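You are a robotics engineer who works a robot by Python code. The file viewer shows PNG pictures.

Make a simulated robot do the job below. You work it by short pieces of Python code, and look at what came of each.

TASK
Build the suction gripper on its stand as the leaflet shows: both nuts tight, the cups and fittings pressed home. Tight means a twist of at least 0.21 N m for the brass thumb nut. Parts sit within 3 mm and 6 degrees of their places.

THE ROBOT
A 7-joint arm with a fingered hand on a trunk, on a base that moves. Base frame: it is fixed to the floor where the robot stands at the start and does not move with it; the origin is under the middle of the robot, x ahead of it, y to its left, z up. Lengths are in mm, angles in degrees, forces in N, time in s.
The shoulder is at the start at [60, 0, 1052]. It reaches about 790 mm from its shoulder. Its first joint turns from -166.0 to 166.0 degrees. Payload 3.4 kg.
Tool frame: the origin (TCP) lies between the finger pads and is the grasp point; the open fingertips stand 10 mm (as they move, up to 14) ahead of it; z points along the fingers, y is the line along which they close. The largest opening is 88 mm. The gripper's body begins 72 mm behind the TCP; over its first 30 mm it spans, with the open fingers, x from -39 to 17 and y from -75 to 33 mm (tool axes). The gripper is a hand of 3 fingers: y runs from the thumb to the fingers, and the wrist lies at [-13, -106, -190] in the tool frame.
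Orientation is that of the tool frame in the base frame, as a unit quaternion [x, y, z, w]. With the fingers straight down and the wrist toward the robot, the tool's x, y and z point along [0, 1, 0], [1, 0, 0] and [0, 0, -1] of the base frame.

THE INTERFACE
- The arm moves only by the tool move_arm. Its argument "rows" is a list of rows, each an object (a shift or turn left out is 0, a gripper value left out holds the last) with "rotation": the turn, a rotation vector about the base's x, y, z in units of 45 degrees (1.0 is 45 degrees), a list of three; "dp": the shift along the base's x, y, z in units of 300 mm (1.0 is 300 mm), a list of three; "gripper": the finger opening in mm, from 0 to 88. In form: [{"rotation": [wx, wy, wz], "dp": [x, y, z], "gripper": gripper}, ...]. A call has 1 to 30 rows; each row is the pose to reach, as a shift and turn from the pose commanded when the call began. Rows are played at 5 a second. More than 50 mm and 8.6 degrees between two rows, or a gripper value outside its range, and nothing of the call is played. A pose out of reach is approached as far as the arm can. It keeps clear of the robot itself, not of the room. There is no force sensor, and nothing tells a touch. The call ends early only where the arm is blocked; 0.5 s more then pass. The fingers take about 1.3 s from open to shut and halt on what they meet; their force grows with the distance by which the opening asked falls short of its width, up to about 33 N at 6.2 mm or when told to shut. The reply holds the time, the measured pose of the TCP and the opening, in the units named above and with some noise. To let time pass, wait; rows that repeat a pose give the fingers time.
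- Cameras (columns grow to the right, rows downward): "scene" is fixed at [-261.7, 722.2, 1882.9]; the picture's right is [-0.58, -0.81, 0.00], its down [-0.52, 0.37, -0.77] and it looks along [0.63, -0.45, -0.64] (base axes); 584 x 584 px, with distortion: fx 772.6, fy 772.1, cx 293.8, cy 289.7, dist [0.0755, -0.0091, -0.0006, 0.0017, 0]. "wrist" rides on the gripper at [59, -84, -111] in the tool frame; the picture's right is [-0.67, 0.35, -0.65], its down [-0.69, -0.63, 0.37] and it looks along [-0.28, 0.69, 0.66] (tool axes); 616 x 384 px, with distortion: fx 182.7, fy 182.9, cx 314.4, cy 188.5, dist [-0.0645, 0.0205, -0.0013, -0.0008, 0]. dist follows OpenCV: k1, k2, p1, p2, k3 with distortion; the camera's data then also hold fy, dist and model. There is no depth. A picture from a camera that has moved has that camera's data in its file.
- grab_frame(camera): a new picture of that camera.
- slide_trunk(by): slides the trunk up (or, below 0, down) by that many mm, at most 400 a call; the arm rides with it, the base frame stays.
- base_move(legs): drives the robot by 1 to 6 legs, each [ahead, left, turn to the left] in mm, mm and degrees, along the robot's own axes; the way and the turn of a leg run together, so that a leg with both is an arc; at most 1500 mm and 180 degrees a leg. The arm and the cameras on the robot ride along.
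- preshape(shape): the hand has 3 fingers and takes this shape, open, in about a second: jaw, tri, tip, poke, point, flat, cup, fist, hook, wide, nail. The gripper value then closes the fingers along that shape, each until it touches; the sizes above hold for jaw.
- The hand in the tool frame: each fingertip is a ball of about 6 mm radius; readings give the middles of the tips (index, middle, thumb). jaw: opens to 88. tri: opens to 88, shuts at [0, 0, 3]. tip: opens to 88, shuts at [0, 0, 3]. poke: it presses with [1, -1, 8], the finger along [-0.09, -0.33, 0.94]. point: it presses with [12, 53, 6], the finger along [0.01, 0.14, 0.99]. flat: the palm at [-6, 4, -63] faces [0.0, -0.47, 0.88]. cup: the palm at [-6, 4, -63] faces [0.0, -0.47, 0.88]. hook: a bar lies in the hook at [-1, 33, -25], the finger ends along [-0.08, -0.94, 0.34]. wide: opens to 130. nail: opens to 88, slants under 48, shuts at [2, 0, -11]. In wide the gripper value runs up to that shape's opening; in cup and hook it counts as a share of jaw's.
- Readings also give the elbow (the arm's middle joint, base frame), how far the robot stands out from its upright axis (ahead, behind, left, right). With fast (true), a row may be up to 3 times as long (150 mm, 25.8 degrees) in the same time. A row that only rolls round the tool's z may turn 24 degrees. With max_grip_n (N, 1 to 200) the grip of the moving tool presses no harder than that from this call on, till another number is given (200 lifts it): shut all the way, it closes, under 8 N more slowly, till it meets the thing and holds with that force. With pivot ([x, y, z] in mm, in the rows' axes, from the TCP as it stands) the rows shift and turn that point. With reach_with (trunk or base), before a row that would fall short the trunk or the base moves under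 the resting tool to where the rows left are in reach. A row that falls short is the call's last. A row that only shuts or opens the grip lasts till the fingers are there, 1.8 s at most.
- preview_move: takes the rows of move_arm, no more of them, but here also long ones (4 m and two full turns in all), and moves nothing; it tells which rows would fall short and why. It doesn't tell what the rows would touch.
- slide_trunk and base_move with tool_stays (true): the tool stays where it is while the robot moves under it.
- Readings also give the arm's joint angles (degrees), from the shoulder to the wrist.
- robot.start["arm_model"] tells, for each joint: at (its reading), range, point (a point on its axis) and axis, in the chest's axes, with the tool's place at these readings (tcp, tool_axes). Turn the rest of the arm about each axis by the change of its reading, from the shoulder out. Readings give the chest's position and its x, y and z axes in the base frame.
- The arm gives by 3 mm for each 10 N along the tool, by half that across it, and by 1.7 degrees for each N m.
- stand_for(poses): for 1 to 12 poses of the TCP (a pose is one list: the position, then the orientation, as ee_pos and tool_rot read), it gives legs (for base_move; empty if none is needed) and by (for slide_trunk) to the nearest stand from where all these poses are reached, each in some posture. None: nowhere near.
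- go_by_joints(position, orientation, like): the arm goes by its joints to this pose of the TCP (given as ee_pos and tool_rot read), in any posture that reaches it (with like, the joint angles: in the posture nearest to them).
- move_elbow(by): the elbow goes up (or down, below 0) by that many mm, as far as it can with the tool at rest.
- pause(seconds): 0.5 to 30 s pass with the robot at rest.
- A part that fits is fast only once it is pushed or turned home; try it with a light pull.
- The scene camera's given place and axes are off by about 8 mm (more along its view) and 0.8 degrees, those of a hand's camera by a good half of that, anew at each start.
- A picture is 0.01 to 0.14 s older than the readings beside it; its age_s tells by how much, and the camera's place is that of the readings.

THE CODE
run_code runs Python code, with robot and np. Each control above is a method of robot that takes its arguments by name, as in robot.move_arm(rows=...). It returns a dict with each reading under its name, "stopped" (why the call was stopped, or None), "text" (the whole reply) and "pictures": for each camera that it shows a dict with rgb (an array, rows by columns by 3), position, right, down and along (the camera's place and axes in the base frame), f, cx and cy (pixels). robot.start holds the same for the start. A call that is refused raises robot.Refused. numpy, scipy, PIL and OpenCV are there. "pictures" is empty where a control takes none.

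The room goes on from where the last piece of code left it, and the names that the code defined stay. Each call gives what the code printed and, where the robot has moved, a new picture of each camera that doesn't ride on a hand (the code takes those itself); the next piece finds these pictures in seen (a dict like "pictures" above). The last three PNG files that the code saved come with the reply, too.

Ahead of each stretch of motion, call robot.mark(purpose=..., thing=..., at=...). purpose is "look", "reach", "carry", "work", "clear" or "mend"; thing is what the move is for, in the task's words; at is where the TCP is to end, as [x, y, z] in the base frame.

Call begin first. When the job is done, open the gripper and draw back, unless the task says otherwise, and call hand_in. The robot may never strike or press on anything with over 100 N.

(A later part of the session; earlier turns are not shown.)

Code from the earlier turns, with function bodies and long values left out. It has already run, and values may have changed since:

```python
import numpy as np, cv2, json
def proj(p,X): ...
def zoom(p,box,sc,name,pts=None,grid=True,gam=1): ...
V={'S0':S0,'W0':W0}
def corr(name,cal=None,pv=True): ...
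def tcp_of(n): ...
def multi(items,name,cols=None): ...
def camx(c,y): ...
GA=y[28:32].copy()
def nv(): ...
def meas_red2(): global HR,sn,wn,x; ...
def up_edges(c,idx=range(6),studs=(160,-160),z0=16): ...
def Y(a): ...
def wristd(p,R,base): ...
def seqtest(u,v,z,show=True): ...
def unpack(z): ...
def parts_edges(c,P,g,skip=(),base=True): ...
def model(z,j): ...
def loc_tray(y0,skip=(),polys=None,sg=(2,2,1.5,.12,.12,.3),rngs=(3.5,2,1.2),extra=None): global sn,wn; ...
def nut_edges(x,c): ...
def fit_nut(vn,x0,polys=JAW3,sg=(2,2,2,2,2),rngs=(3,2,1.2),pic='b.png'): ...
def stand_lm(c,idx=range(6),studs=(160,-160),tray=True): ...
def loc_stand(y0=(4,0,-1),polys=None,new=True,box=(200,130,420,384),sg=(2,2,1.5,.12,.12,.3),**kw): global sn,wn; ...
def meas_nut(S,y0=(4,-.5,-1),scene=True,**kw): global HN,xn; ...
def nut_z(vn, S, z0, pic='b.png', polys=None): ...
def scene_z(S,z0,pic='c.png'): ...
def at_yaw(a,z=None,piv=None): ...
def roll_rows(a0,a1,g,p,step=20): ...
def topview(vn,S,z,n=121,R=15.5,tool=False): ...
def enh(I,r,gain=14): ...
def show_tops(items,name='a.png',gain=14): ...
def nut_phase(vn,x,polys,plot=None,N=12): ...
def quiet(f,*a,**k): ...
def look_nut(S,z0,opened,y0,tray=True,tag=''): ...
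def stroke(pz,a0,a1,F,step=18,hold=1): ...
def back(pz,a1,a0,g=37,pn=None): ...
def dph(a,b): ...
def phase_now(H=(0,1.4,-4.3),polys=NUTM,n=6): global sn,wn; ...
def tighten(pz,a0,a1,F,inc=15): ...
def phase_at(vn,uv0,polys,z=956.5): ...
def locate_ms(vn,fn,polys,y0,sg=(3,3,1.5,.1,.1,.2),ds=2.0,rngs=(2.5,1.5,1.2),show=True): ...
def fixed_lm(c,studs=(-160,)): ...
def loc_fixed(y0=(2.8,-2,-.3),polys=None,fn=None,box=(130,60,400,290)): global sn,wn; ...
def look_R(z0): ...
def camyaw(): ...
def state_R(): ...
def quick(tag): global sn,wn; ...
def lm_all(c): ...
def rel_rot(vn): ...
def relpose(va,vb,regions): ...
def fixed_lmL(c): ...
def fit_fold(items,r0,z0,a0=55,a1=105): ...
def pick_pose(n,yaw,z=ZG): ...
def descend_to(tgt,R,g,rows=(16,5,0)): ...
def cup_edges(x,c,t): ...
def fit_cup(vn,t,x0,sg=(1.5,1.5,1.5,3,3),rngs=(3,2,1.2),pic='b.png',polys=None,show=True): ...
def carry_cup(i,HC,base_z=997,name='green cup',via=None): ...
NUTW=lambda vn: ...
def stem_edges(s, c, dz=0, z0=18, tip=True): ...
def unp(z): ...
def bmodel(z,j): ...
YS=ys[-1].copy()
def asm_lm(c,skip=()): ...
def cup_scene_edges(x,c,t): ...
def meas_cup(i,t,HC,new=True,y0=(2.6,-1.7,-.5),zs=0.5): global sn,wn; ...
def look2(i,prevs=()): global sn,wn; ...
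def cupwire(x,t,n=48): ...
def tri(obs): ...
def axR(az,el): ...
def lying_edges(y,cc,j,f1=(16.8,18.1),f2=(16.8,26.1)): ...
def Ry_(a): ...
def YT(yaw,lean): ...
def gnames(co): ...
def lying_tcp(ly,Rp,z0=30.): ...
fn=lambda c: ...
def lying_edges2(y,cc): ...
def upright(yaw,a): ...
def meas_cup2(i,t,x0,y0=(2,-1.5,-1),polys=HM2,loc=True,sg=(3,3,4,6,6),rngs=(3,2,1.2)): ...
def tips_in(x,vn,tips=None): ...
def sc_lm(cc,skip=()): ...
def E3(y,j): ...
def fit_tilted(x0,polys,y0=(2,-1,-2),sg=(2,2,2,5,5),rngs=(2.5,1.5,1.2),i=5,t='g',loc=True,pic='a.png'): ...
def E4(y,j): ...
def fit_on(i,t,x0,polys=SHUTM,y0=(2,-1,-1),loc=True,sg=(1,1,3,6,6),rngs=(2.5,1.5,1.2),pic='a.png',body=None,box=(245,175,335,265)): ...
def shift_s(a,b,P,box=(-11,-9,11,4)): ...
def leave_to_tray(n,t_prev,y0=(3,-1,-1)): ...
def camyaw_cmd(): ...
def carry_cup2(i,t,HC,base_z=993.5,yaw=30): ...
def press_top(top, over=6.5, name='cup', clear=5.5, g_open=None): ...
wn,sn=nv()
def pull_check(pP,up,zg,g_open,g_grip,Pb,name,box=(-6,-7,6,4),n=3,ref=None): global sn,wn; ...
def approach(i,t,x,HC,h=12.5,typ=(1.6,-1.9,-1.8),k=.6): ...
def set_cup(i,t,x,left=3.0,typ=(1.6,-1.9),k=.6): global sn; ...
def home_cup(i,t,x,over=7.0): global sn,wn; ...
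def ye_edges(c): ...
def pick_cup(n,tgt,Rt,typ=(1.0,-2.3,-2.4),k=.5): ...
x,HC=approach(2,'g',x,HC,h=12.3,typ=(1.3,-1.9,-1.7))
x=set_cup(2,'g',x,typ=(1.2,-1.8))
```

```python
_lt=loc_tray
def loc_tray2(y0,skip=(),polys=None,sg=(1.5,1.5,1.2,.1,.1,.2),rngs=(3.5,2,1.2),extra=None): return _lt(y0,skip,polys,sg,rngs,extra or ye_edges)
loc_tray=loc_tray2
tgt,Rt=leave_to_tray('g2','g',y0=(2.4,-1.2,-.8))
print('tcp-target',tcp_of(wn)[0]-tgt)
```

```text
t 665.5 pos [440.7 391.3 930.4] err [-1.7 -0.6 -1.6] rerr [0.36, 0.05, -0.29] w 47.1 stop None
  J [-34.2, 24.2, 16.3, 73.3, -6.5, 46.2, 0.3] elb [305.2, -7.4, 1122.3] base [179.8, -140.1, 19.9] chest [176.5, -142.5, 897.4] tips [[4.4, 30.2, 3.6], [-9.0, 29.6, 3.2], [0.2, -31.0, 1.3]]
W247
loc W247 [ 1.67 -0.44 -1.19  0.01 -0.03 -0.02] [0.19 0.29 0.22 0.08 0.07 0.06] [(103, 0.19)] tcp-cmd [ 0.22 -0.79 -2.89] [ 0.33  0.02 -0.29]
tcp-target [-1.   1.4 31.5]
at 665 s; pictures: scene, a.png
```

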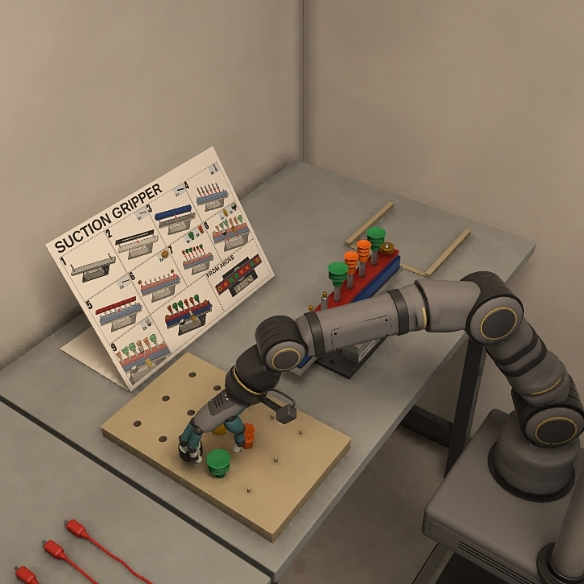

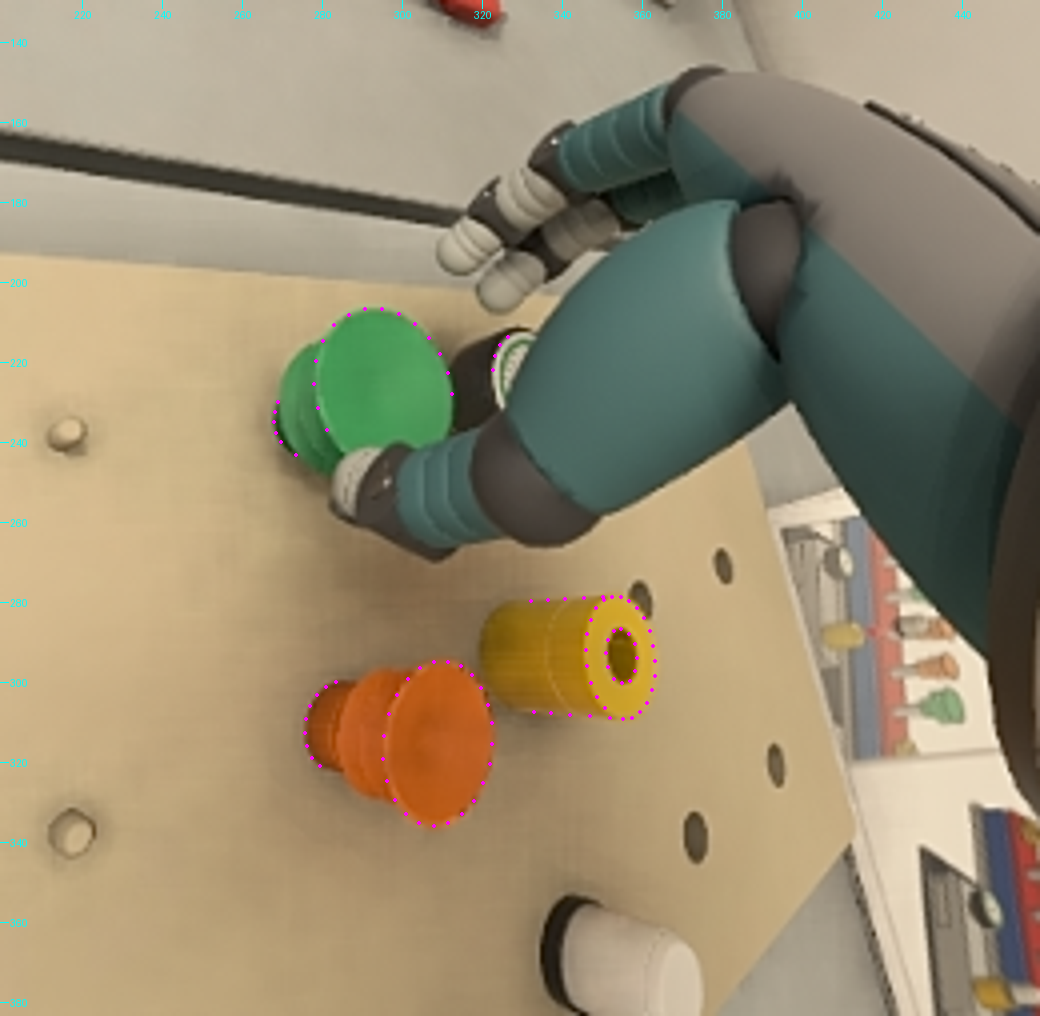

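```python
x,HC=pick_cup('g2',tgt,Rt,typ=(.7,-1.7,-2.2))
```

```text
t 668.0 pos [441.5 390.8 898.3] err [-1.6 -0.1 -1.8] rerr [0.36, 0.05, -0.29] w 29.1 stop None
  J [-33.8, 24.7, 16.1, 78.4, -6.7, 40.6, 0.3] elb [308.2, -5.5, 1120.2] base [179.8, -140.1, 19.9] chest [176.5, -142.5, 897.4] tips [[5.5, 18.8, 2.9], [-8.9, 18.8, 2.9], [0.4, -22.8, 3.0]]
W248
loc W248 [ 2.05 -0.18 -0.63  0.02 -0.13 -0.1 ] [0.18 0.25 0.27 0.08 0.07 0.07] [(76, 0.22)] tcp-cmd [ 0.9  -0.63 -2.24] [ 0.32  0.05 -0.4 ]
cup [445.34 390.64 872.25   0.35   0.08] [0.23 0.28 0.37 0.34 0.18] [(35, 0.12)] base in tool [-1.16  0.65 25.66] axis in tool [-0.04 -0.01]
[[  20.8   22.7   87.4]
 [  21.3   22.8   47.4]
 [  21.9   22.7 -113.8]]
at 668 s; pictures: scene, a.png, b.png
```

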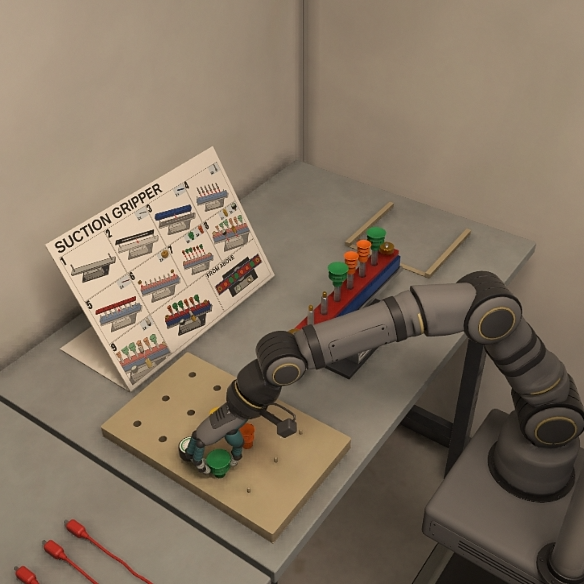

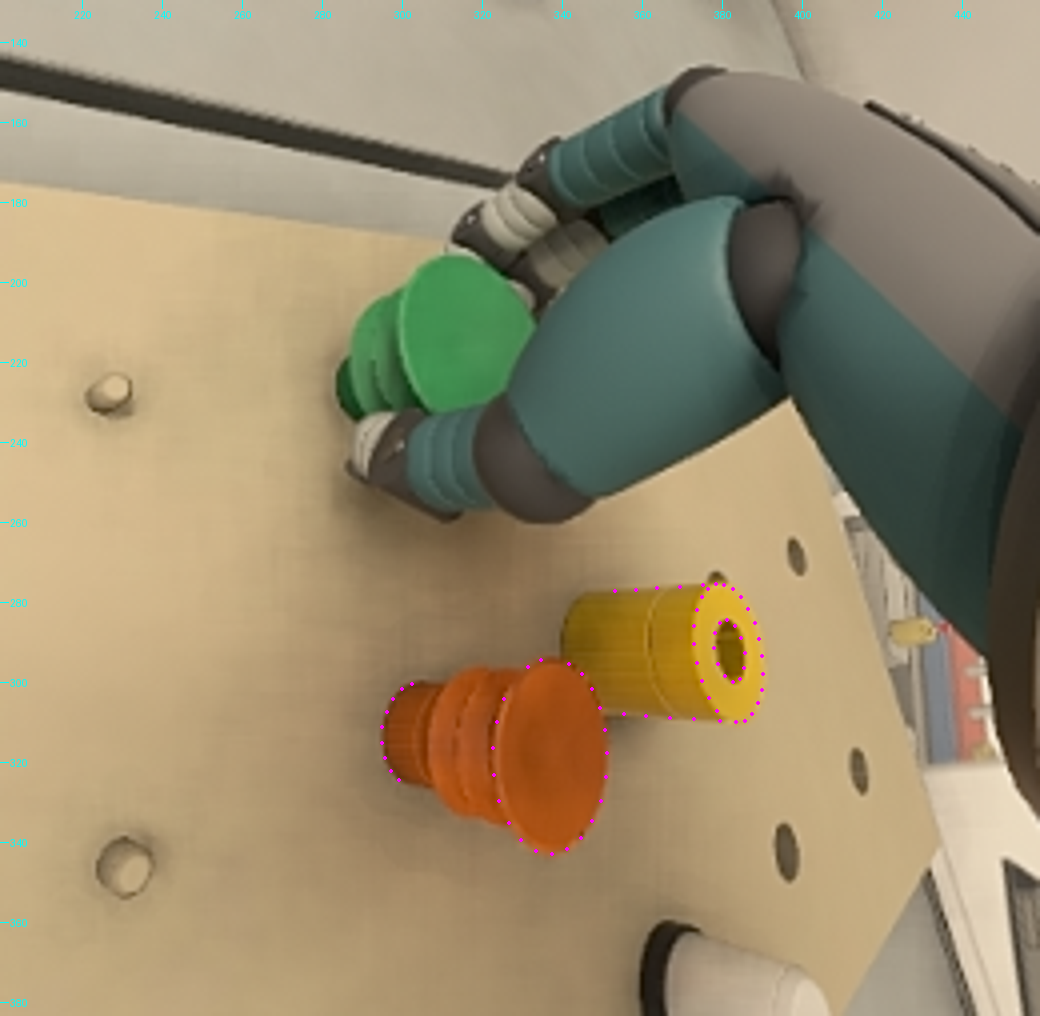

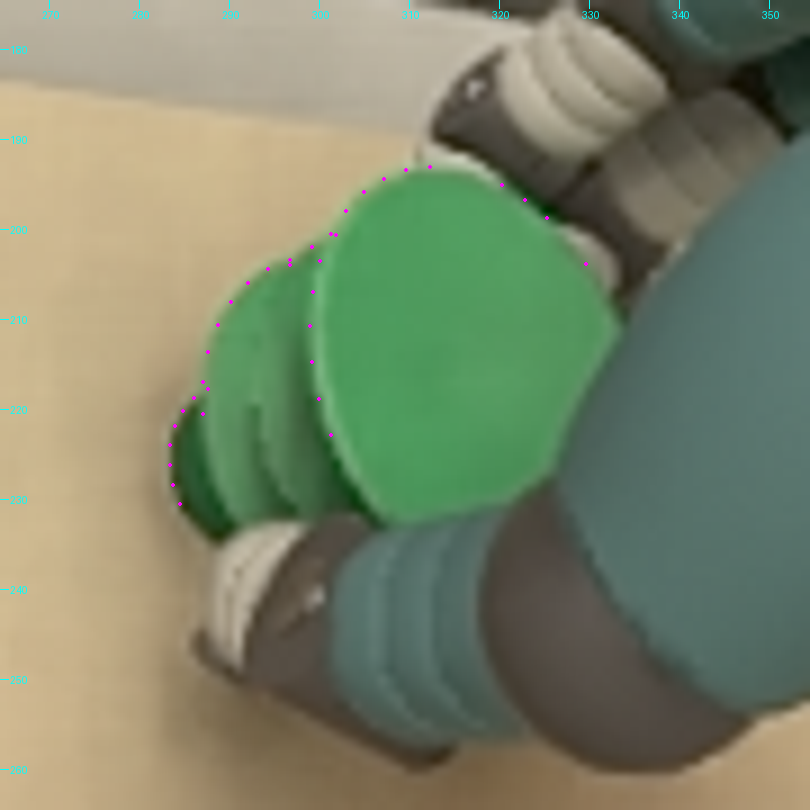

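```python
OFFS=np.array([0.8,-1.9,-1.5])
r=carry_cup2(1,'g',HC,base_z=992.5)
x,HC=meas_cup(1,'g',HC,y0=(2.6,-1.0,-.3),zs=1.0); print(tips_in(x,wn))
```

```text
t 672.2 pos [ 598.3   72.  1019.6] err [-1.7 -0.6 -0.1] rerr [0.25, 0.03, -0.14] w 28.5 stop None
  J [-2.8, -4.2, -3.7, 91.4, 20.5, 61.4, -35.5] elb [247.0, -116.8, 1163.0] base [179.8, -140.1, 19.9] chest [176.6, -143.0, 897.4] tips [[5.5, 18.8, 2.9], [-8.9, 18.8, 2.9], [0.4, -22.8, 3.0]]
W249
loc W249 [ 2.5  -2.87  0.61  0.11  0.18  0.  ] [0.19 0.25 0.13] [(188, 0.1)] tcp-cmd [ 0.29 -1.97 -0.85] [ 0.37  0.1  -0.09]
wrist base-stem [-0.81  0.47] base above shoulder 14.91 tilt [1.3  0.57] [(36, 0.15)] in tool [-0.72  0.78 25.42]
both  base-stem [-1.    0.26] base above shoulder 14.88 tilt [0.97 0.79] [(38, 0.12), (51, 0.14)] in tool [-0.71  0.49 25.45]
[[  20.9   22.4   67.3]
 [  21.5   22.7   27.6]
 [  21.7   22.4 -133.3]]
at 672 s; pictures: scene, b.png
```

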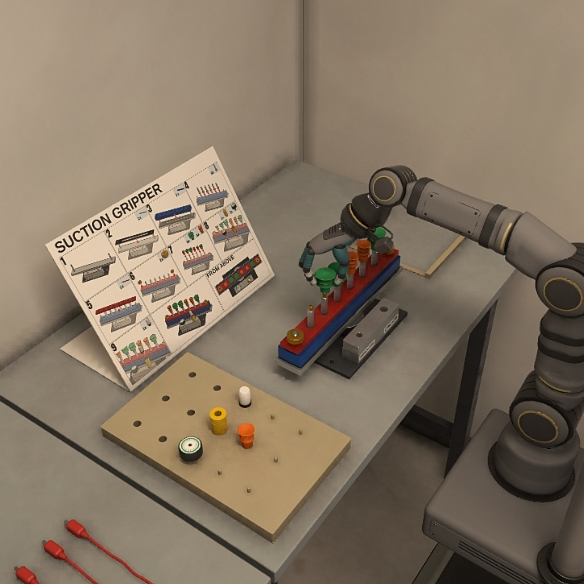

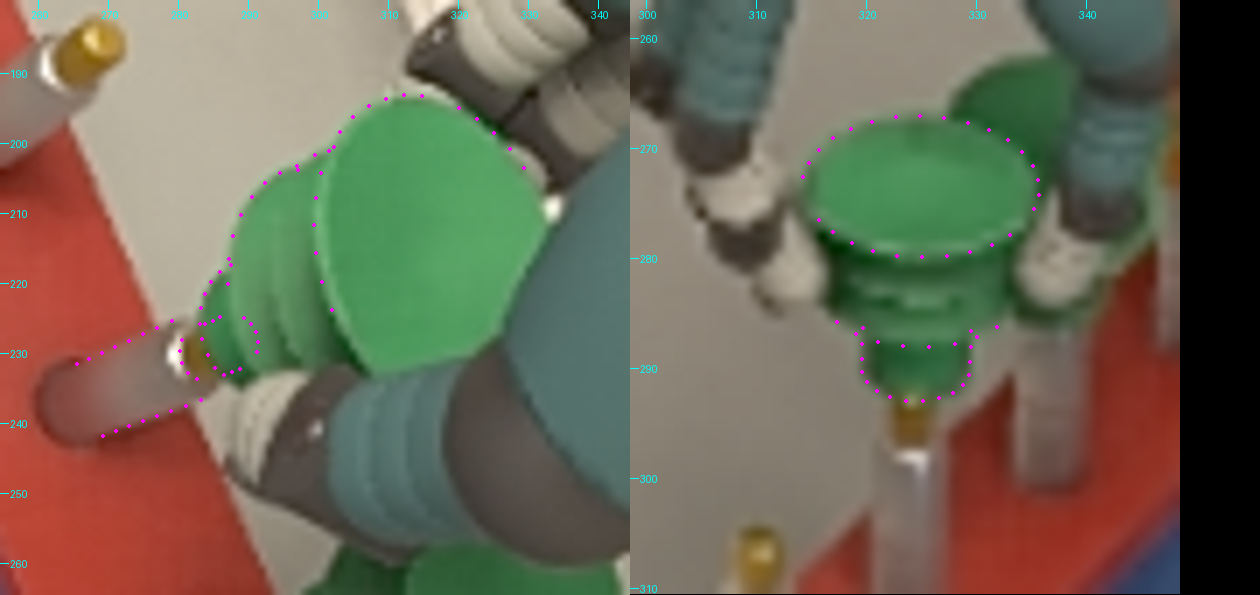

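```python
x=set_cup(1,'g',x-[.4,0,0,0,0],typ=(.7,-1.8))
```

```text
t 674.7 pos [ 600.2   71.1 1006.7] err [-0.9 -1.2 -1.1] rerr [0.25, 0.03, -0.14] w 45.8 stop None
  J [-2.7, -4.2, -3.8, 93.7, 21.1, 59.3, -36.7] elb [247.0, -116.8, 1163.0] base [179.8, -140.1, 19.9] chest [176.5, -143.0, 897.4] tips [[5.2, 29.9, 2.8], [-9.3, 30.5, 2.3], [-1.1, -30.5, 2.0]]
W250
loc W250 [ 2.04 -2.85 -0.27 -0.06  0.1  -0.04] [0.18 0.25 0.12] [(172, 0.1)] tcp-cmd [ 0.59 -1.8  -1.31] [ 0.39  0.14 -0.07]
base-stem [ 0.33 -0.24] above shoulder 0.64 tilt [0.22 0.49] sd [0.13 0.14 0.13 0.26 0.17] [(44, 0.13), (43, 0.11)] 
 top in tool [-0.95  0.41 -9.85]
at 675 s; pictures: scene, a.png
```

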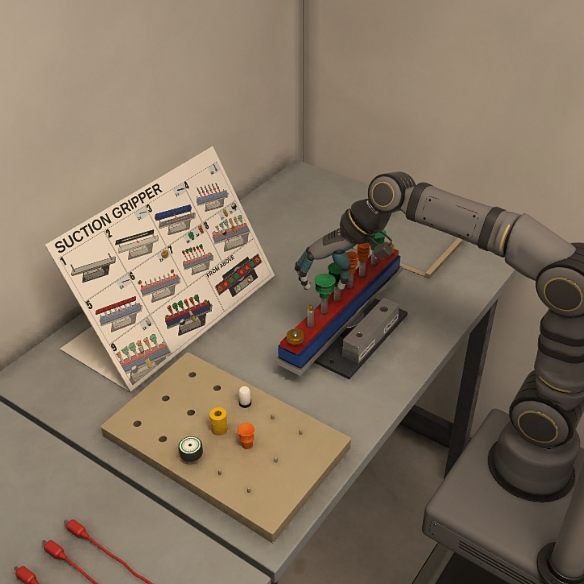

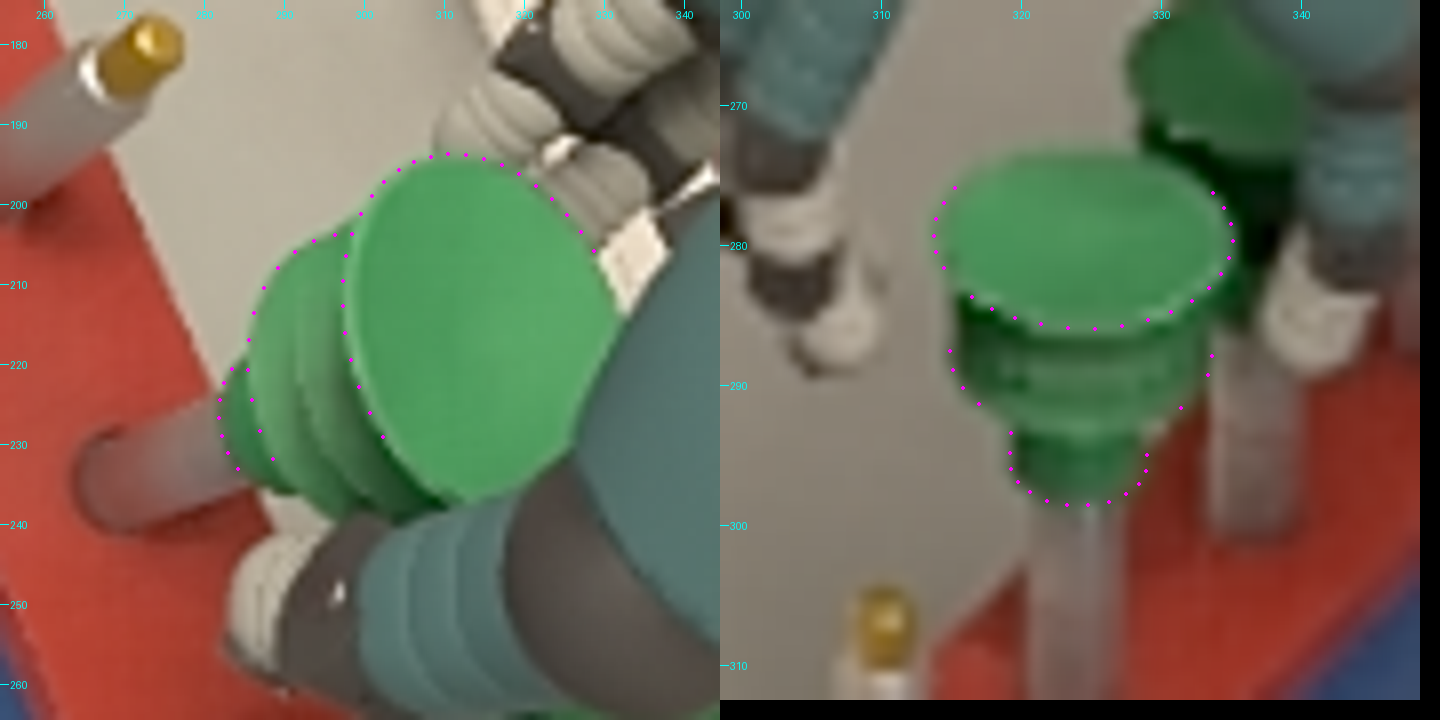

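```python
home_cup(1,'g',x)
```

```text
t 678.8 pos [ 599.    71.6 1024.9] err [-0.3 -0.5  5.5] rerr [0.43, -0.16, -0.14] w 0.1 stop None
  J [-2.7, -4.0, -3.7, 90.5, 20.6, 61.8, -35.3] elb [250.5, -118.0, 1160.6] base [179.8, -140.1, 19.9] chest [176.3, -143.2, 897.5] tips [[4.8, 1.3, 1.9], [-9.2, -0.3, 1.7], [0.1, 1.8, 1.3]]
W251 press shift [-0.   0.8 -1.8]
t 682.7 pos [ 597.8   72.1 1003.9] err [-1.5  0.  -0.3] rerr [0.32, -0.12, -0.14] w 30.5 stop None
  J [-2.8, -4.6, -3.8, 94.9, 21.2, 58.6, -36.9] elb [249.1, -117.0, 1158.6] base [179.8, -140.1, 19.9] chest [176.6, -143.0, 897.4] tips [[4.9, 21.4, 3.3], [-8.8, 19.9, 3.0], [0.1, -21.5, 1.3]]
t 683.6 pos [ 599.3   71.2 1009.6] err [-0.  -0.9 -0.6] rerr [0.32, -0.12, -0.14] w 28.8 stop None
  J [-2.7, -4.4, -3.8, 93.7, 21.0, 59.6, -36.5] elb [248.3, -118.2, 1162.8] base [179.8, -140.1, 19.9] chest [176.6, -142.9, 897.4] tips [[5.7, 21.5, 4.0], [-8.8, 19.9, 3.0], [0.1, -21.5, 1.3]]
W252 hand rose 5.7 part shift [-0.2 -0.1  0.3]
at 684 s; pictures: scene, a.png
```

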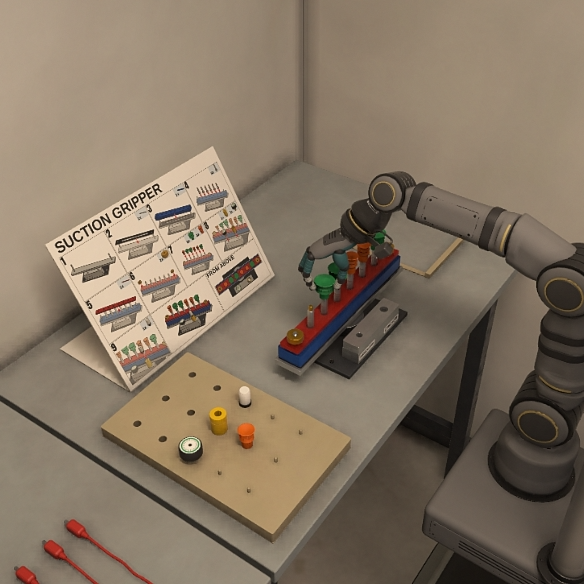

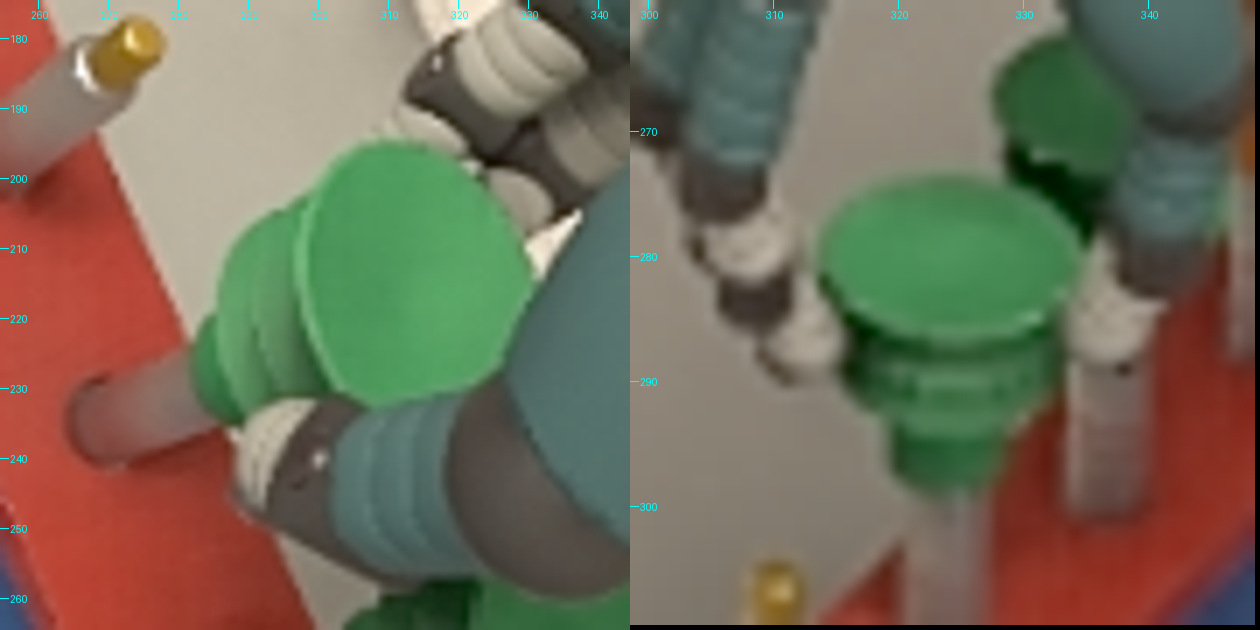

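```python
OFFT=np.array([.8,-1.8,-2.4])
tgt,Rt=leave_to_tray('o1','g',y0=(2.2,-1.0,-.8))
print('tcp-target',tcp_of(wn)[0]-tgt)
```

```text
t 688.6 pos [465.4 324.7 932.1] err [-1.4 -0.7  0.1] rerr [0.36, 0.05, -0.18] w 38.5 stop None
  J [-22.8, 12.5, 18.5, 88.8, 3.3, 42.5, -11.8] elb [292.5, -54.2, 1146.3] base [179.8, -140.1, 19.9] chest [176.5, -142.6, 897.4] tips [[5.1, 25.8, 3.7], [-10.5, 24.9, 3.1], [0.2, -26.0, 2.1]]
W253
loc W253 [ 2.26 -1.72 -1.41 -0.1   0.02  0.02] [0.33 0.32 0.37 0.08 0.09 0.1 ] [(46, 0.11)] tcp-cmd [-0.05 -2.51 -1.25] [ 0.31 -0.1  -0.14]
tcp-target [-0.8 -0.7 33.2]
at 689 s; pictures: scene, a.png
```

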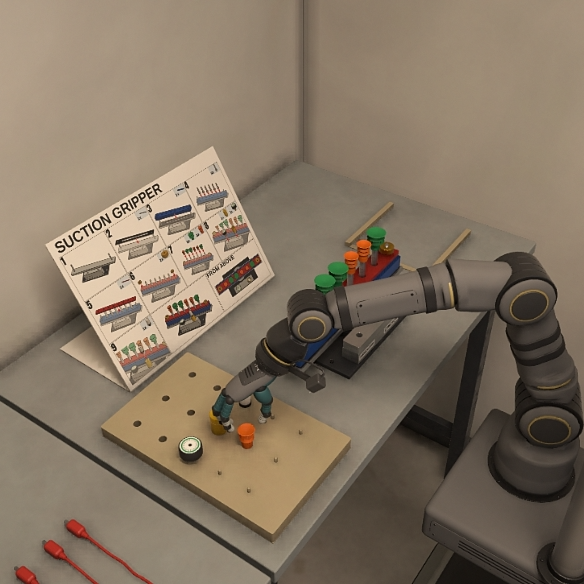

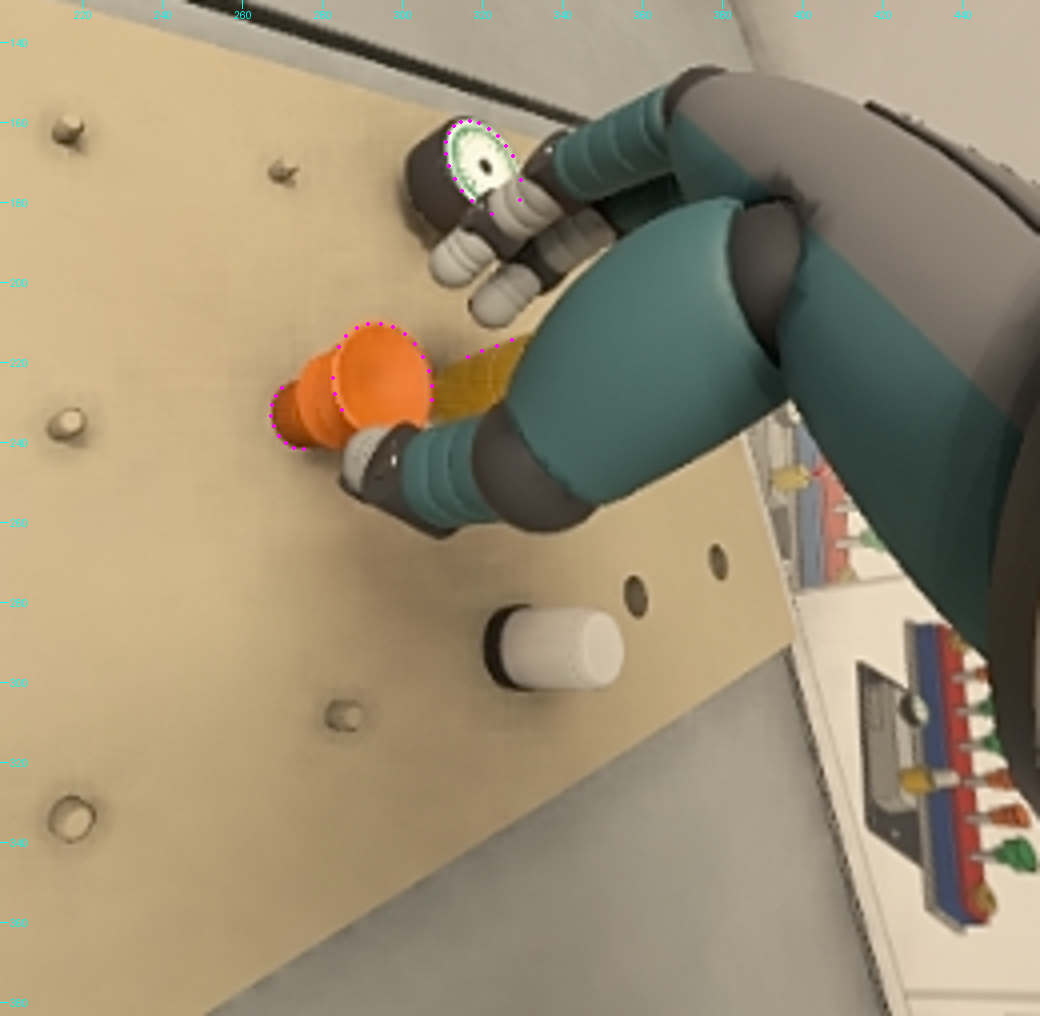

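```python
x,HC=pick_cup('o1',tgt,Rt,typ=(.6,-2.1,-2.2))
```

```text
t 691.4 pos [466.8 326.1 898.8] err [-0.6  0.2 -0.5] rerr [0.45, -0.08, -0.18] w 18.5 stop None
  J [-22.7, 14.0, 18.5, 93.1, 3.3, 36.8, -12.4] elb [297.5, -49.6, 1144.6] base [179.8, -140.1, 19.9] chest [176.5, -142.6, 897.4] tips [[5.8, 14.3, 3.7], [-10.2, 14.1, 3.2], [-0.9, -18.0, 1.7]]
W254
loc W254 [ 2.18 -2.08 -2.01 -0.04  0.02 -0.01] [0.64 0.81 0.61 0.1  0.1  0.14] [(18, 0.19)] tcp-cmd [ 1.39 -1.27 -2.27] [ 0.38 -0.12 -0.23]
cup [469.47 324.38 872.4   -0.46   1.52] [0.25 0.25 0.38 0.35 0.21] [(41, 0.13)] base in tool [-0.77 -0.16 24.65] axis in tool [-1.25  1.37]
[[  17.    21.2   93.1]
 [  17.9   22.    38.6]
 [  16.8   22.6 -110.6]]
at 691 s; pictures: scene, a.png, b.png
```

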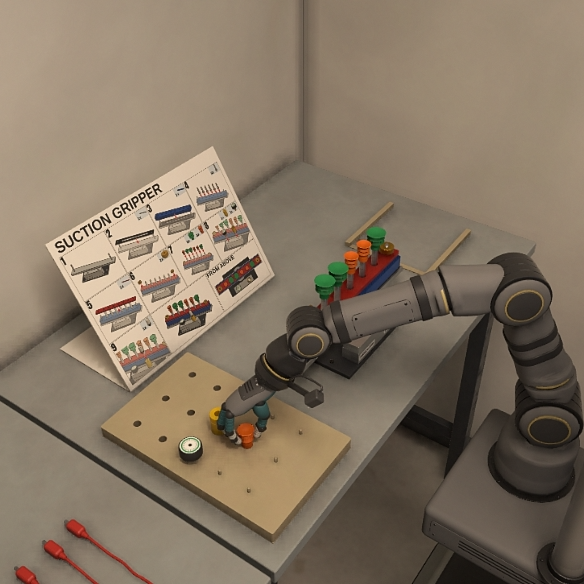

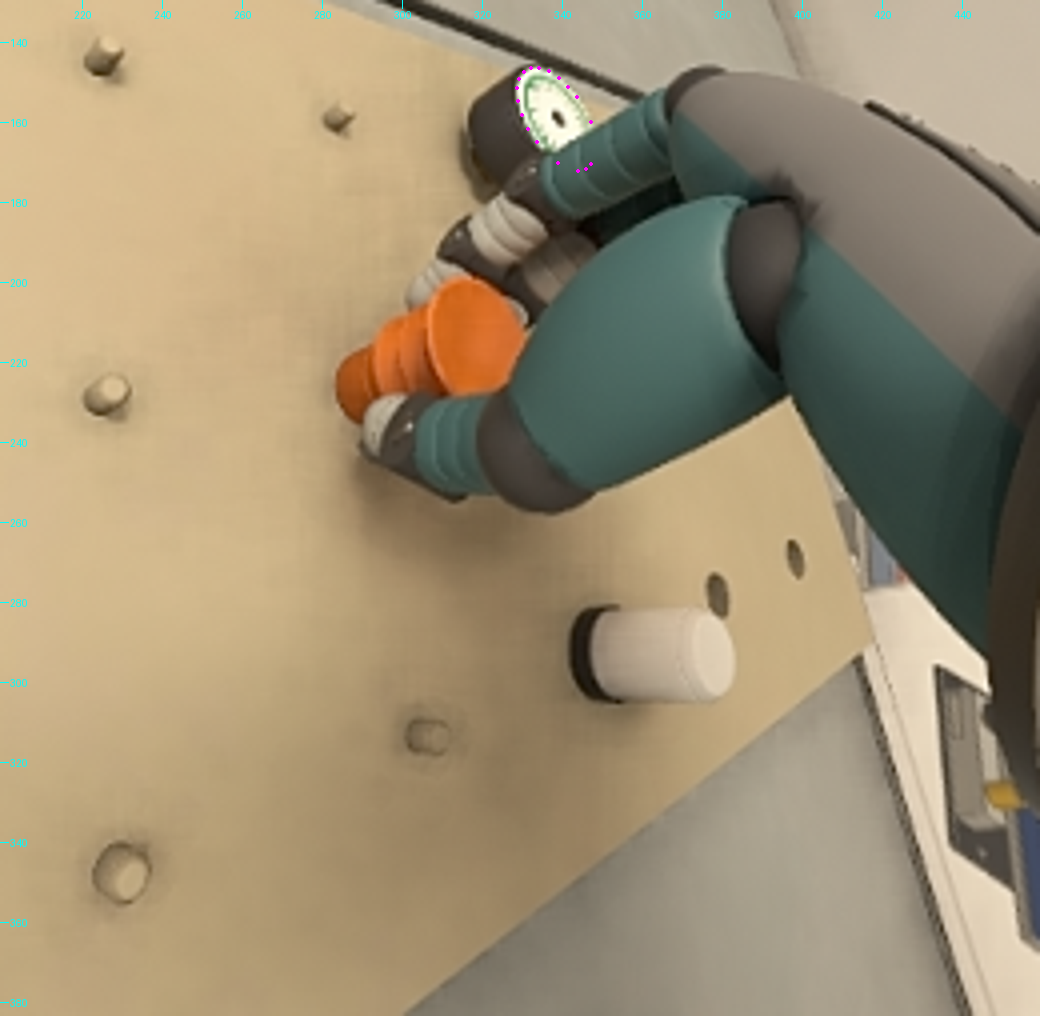

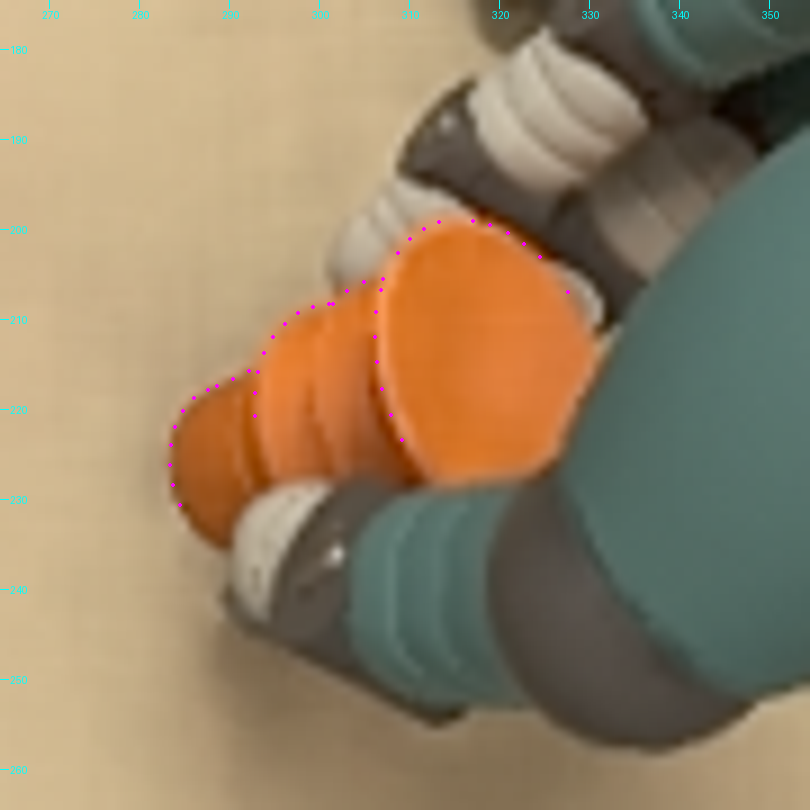

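```python
OFFS=np.array([0.2,-1.9,-1.2])
r=carry_cup2(0,'o',HC,base_z=992.5)
x,HC=meas_cup(0,'o',HC,y0=(2.4,-2.0,-.2),zs=1.0); print(tips_in(x,wn))
zoom(corr(wn),(60,60,460,384),2.4,'a.png',pts=proj(corr(wn),asm_lm(corr(wn),[0])[0]),gam=.8)
```

```text
t 694.4 pos [ 584.7  114.2 1018.1] err [-1.  -0.8 -0.3] rerr [0.1, -0.4, -0.03] w 19.2 stop None
  J [-3.7, -3.6, 2.8, 91.2, 16.4, 58.5, -27.6] elb [248.8, -115.0, 1159.6] base [179.8, -140.1, 19.9] chest [176.5, -142.9, 897.4] tips [[5.3, 14.1, 4.3], [-10.1, 13.3, 3.2], [-0.9, -18.0, 1.7]]
W255
loc W255 [ 1.58 -1.65 -0.27  0.05  0.    0.02] [0.24 0.28 0.16] [(136, 0.1)] tcp-cmd [ 0.17 -1.72 -1.4 ] [ 0.21 -0.3   0.03]
wrist base-stem [ 0.71 -0.13] base above shoulder 14.23 tilt [-0.28  0.28] [(43, 0.27)] in tool [-1.5  -0.08 24.24]
both  base-stem [ 0.58 -0.46] base above shoulder 14.46 tilt [-1.43 -0.2 ] [(40, 0.16), (52, 0.11)] in tool [-1.61 -0.41 24.01]
[[  16.9   20.2   71.8]
 [  17.4   21.    18.2]
 [  16.5   21.9 -130.2]]
at 694 s; pictures: scene, b.png, a.png
```

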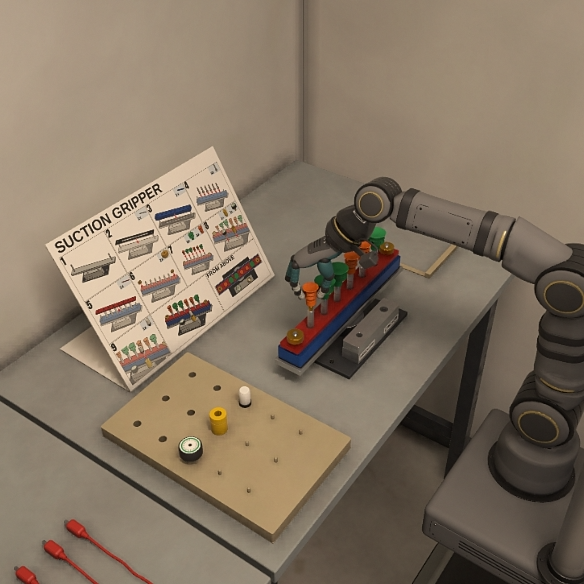

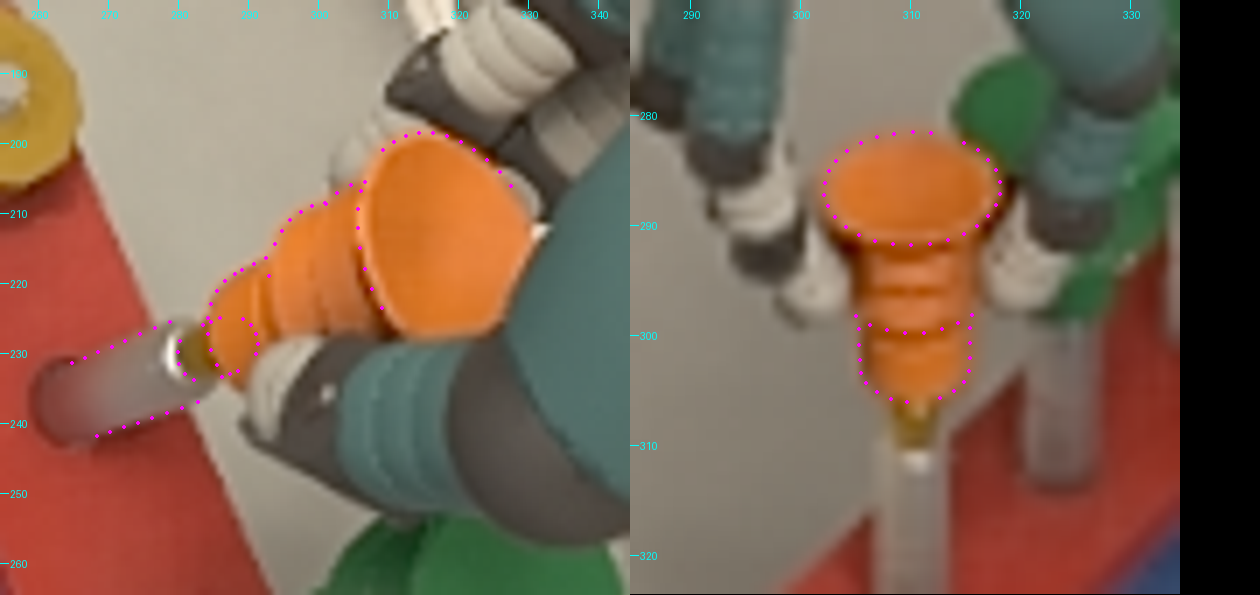

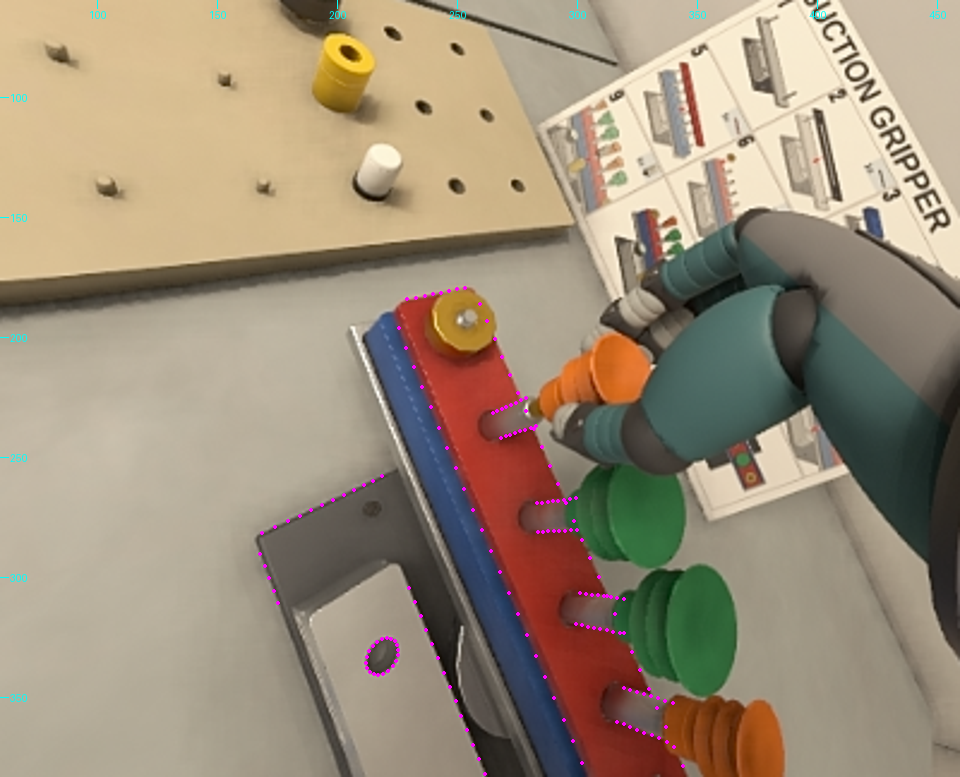

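```python
x=set_cup(0,'o',x-[.4,-.1,0,0,0],typ=(.3,-1.8))
```

```text
t 696.6 pos [ 583.9  115.2 1005.1] err [-1.5 -0.2 -1.8] rerr [0.4, 0.1, -0.14] w 38.0 stop None
  J [-3.8, -3.7, 2.8, 93.5, 17.1, 56.6, -28.3] elb [248.8, -115.0, 1159.6] base [179.8, -140.1, 19.9] chest [176.5, -142.9, 897.4] tips [[5.1, 25.0, 2.8], [-9.8, 25.0, 3.0], [-1.7, -24.8, 1.8]]
W256
loc W256 [ 1.95 -0.19 -0.54  0.1   0.07  0.  ] [0.26 0.34 0.16] [(114, 0.09)] tcp-cmd [ 0.17 -0.78 -1.57] [ 0.45  0.03 -0.01]
base-stem [0.88 0.37] above shoulder 0.62 tilt [ 0.08 -0.43] sd [0.14 0.14 0.14 0.27 0.19] [(42, 0.1), (46, 0.21)] 
 top in tool [ -2.17  -0.44 -11.  ]
at 697 s; pictures: scene, a.png
```

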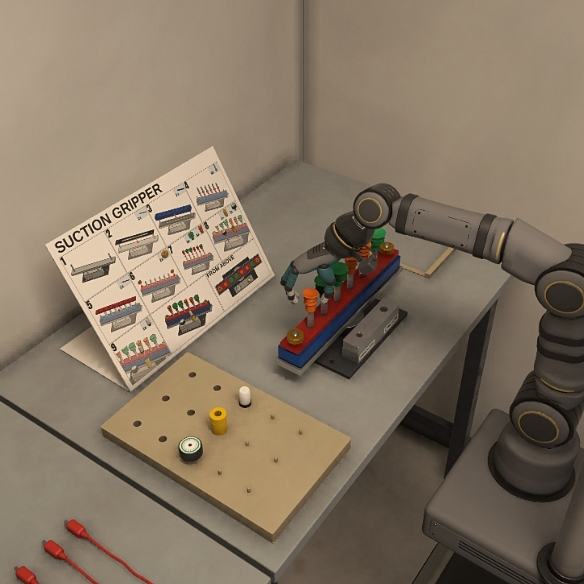

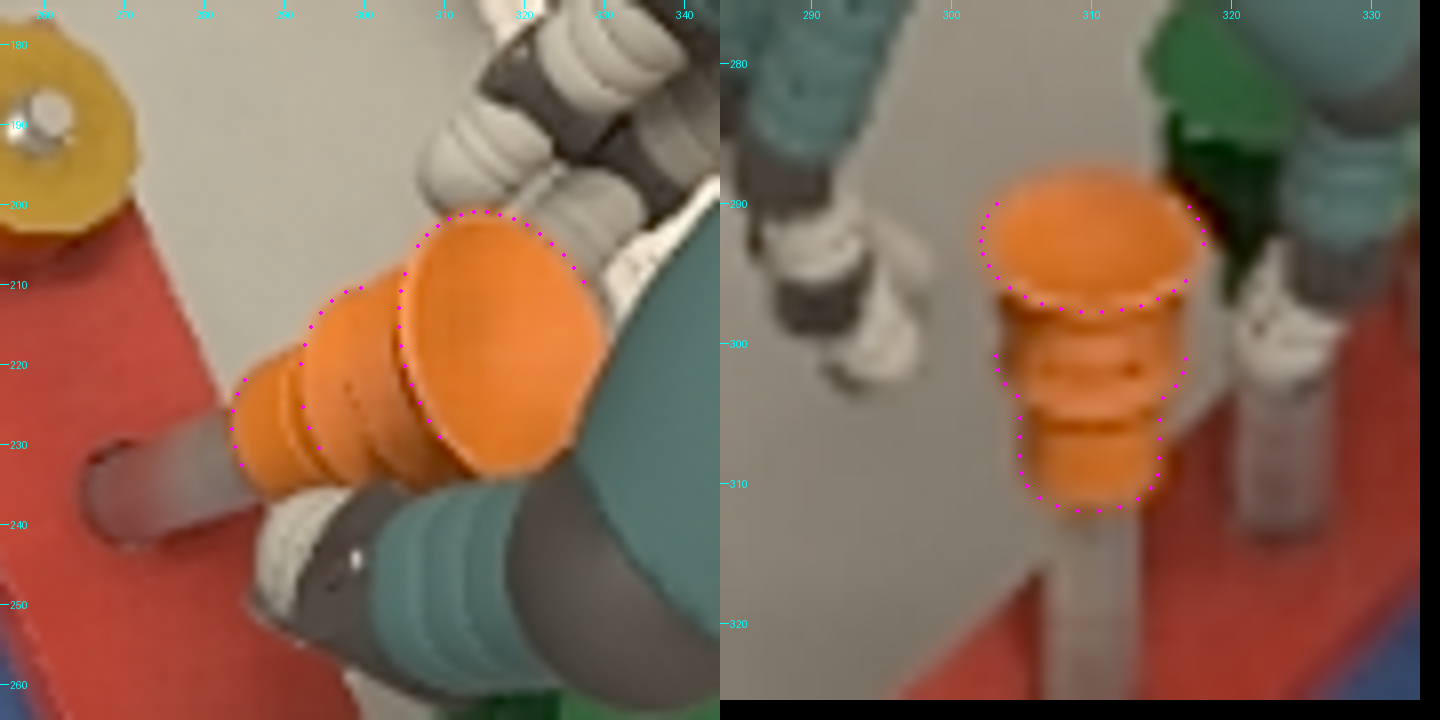

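```python
home_cup(0,'o',x)
```

```text
t 699.9 pos [ 583.2  112.2 1024.5] err [-1.4 -1.5  4.8] rerr [0.43, -0.16, -0.03] w 0.2 stop None
  J [-3.6, -3.8, 2.6, 90.3, 16.9, 59.6, -27.7] elb [250.1, -116.5, 1159.0] base [179.8, -140.1, 19.9] chest [175.3, -142.8, 898.4] tips [[4.4, -1.1, 2.6], [-9.5, -0.4, 2.5], [0.2, -0.9, 0.6]]
W257 press shift [-0.   0.7 -1.6]
t 703.9 pos [ 583.3  113.6 1003. ] err [-1.3 -0.1 -1.2] rerr [0.36, -0.01, -0.14] w 19.1 stop None
  J [-3.7, -4.2, 2.6, 94.3, 17.4, 56.3, -28.7] elb [248.4, -114.9, 1160.8] base [179.8, -140.1, 19.9] chest [175.2, -142.4, 897.6] tips [[5.2, 15.0, 4.2], [-9.3, 15.8, 2.6], [0.0, -15.8, 3.5]]
t 704.9 pos [ 583.7  113.8 1010.8] err [-0.9  0.1  0.6] rerr [0.36, -0.01, -0.14] w 18.7 stop None
  J [-3.7, -4.0, 2.6, 92.9, 17.2, 57.4, -28.3] elb [245.8, -113.5, 1160.4] base [179.8, -140.1, 19.9] chest [175.2, -142.4, 897.6] tips [[5.7, 15.2, 2.9], [-9.4, 15.5, 3.0], [0.0, -15.8, 3.5]]
W258 hand rose 7.8 part shift [ 0. -0.  0.]
at 705 s; pictures: scene, a.png
```

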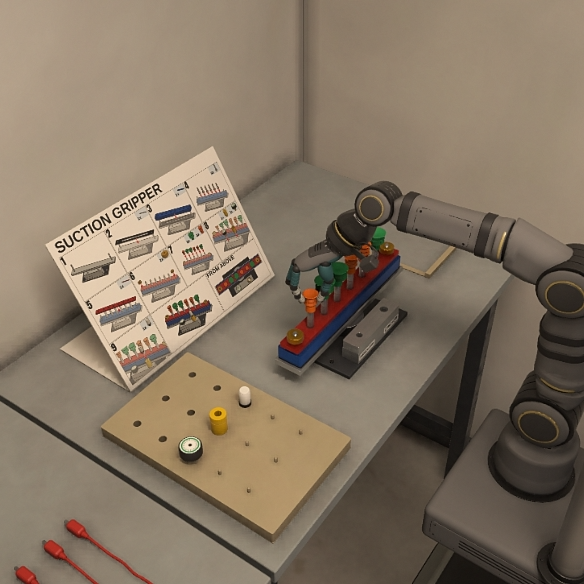

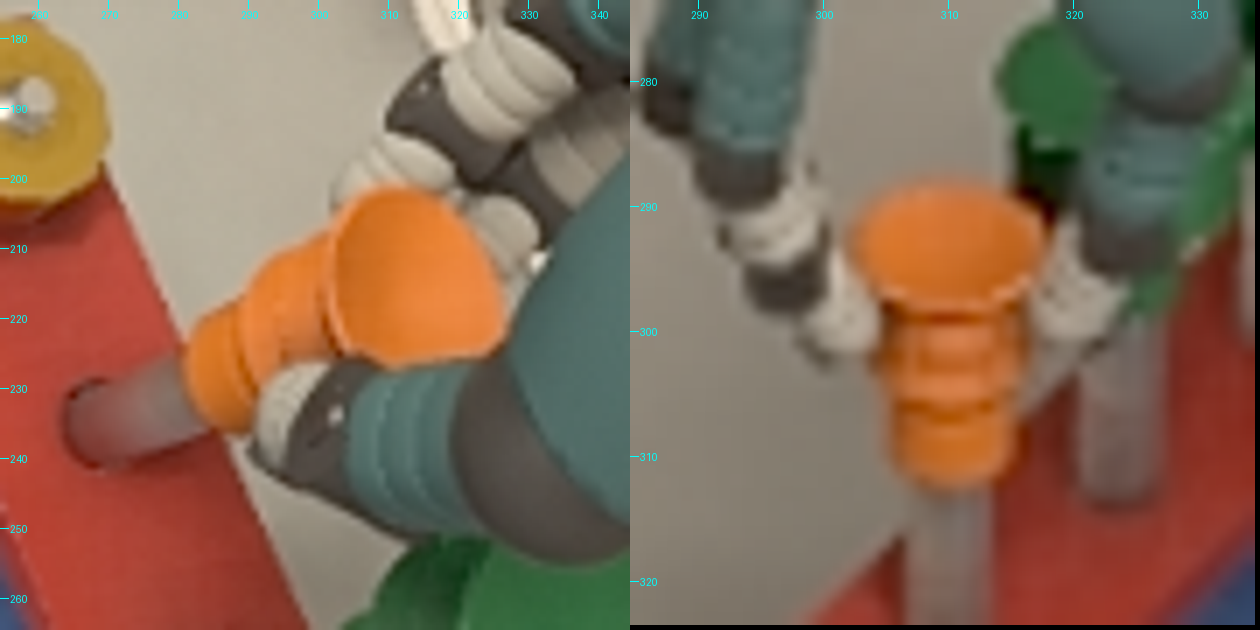

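```python
it=[]
for w in['W210','W227','W233','W253','W254','W228']:
    c=corr(w); u,v=proj(c,np.array([[GA[0],GA[1],888]]))[0].astype(int); it.append((c,(u-24,v-24,u+24,v+24),10,None,.55))
multi(it,'a.png',3)
cs=camx(corr(sn),YS); zoom(V[sn],(170,375,265,470),10,'b.png',gam=.6)
zoom(corr('W214'),(215,45,385,185),7,'c.png',gam=1)
```

```text
at 705 s; pictures: a.png, b.png, c.png
```

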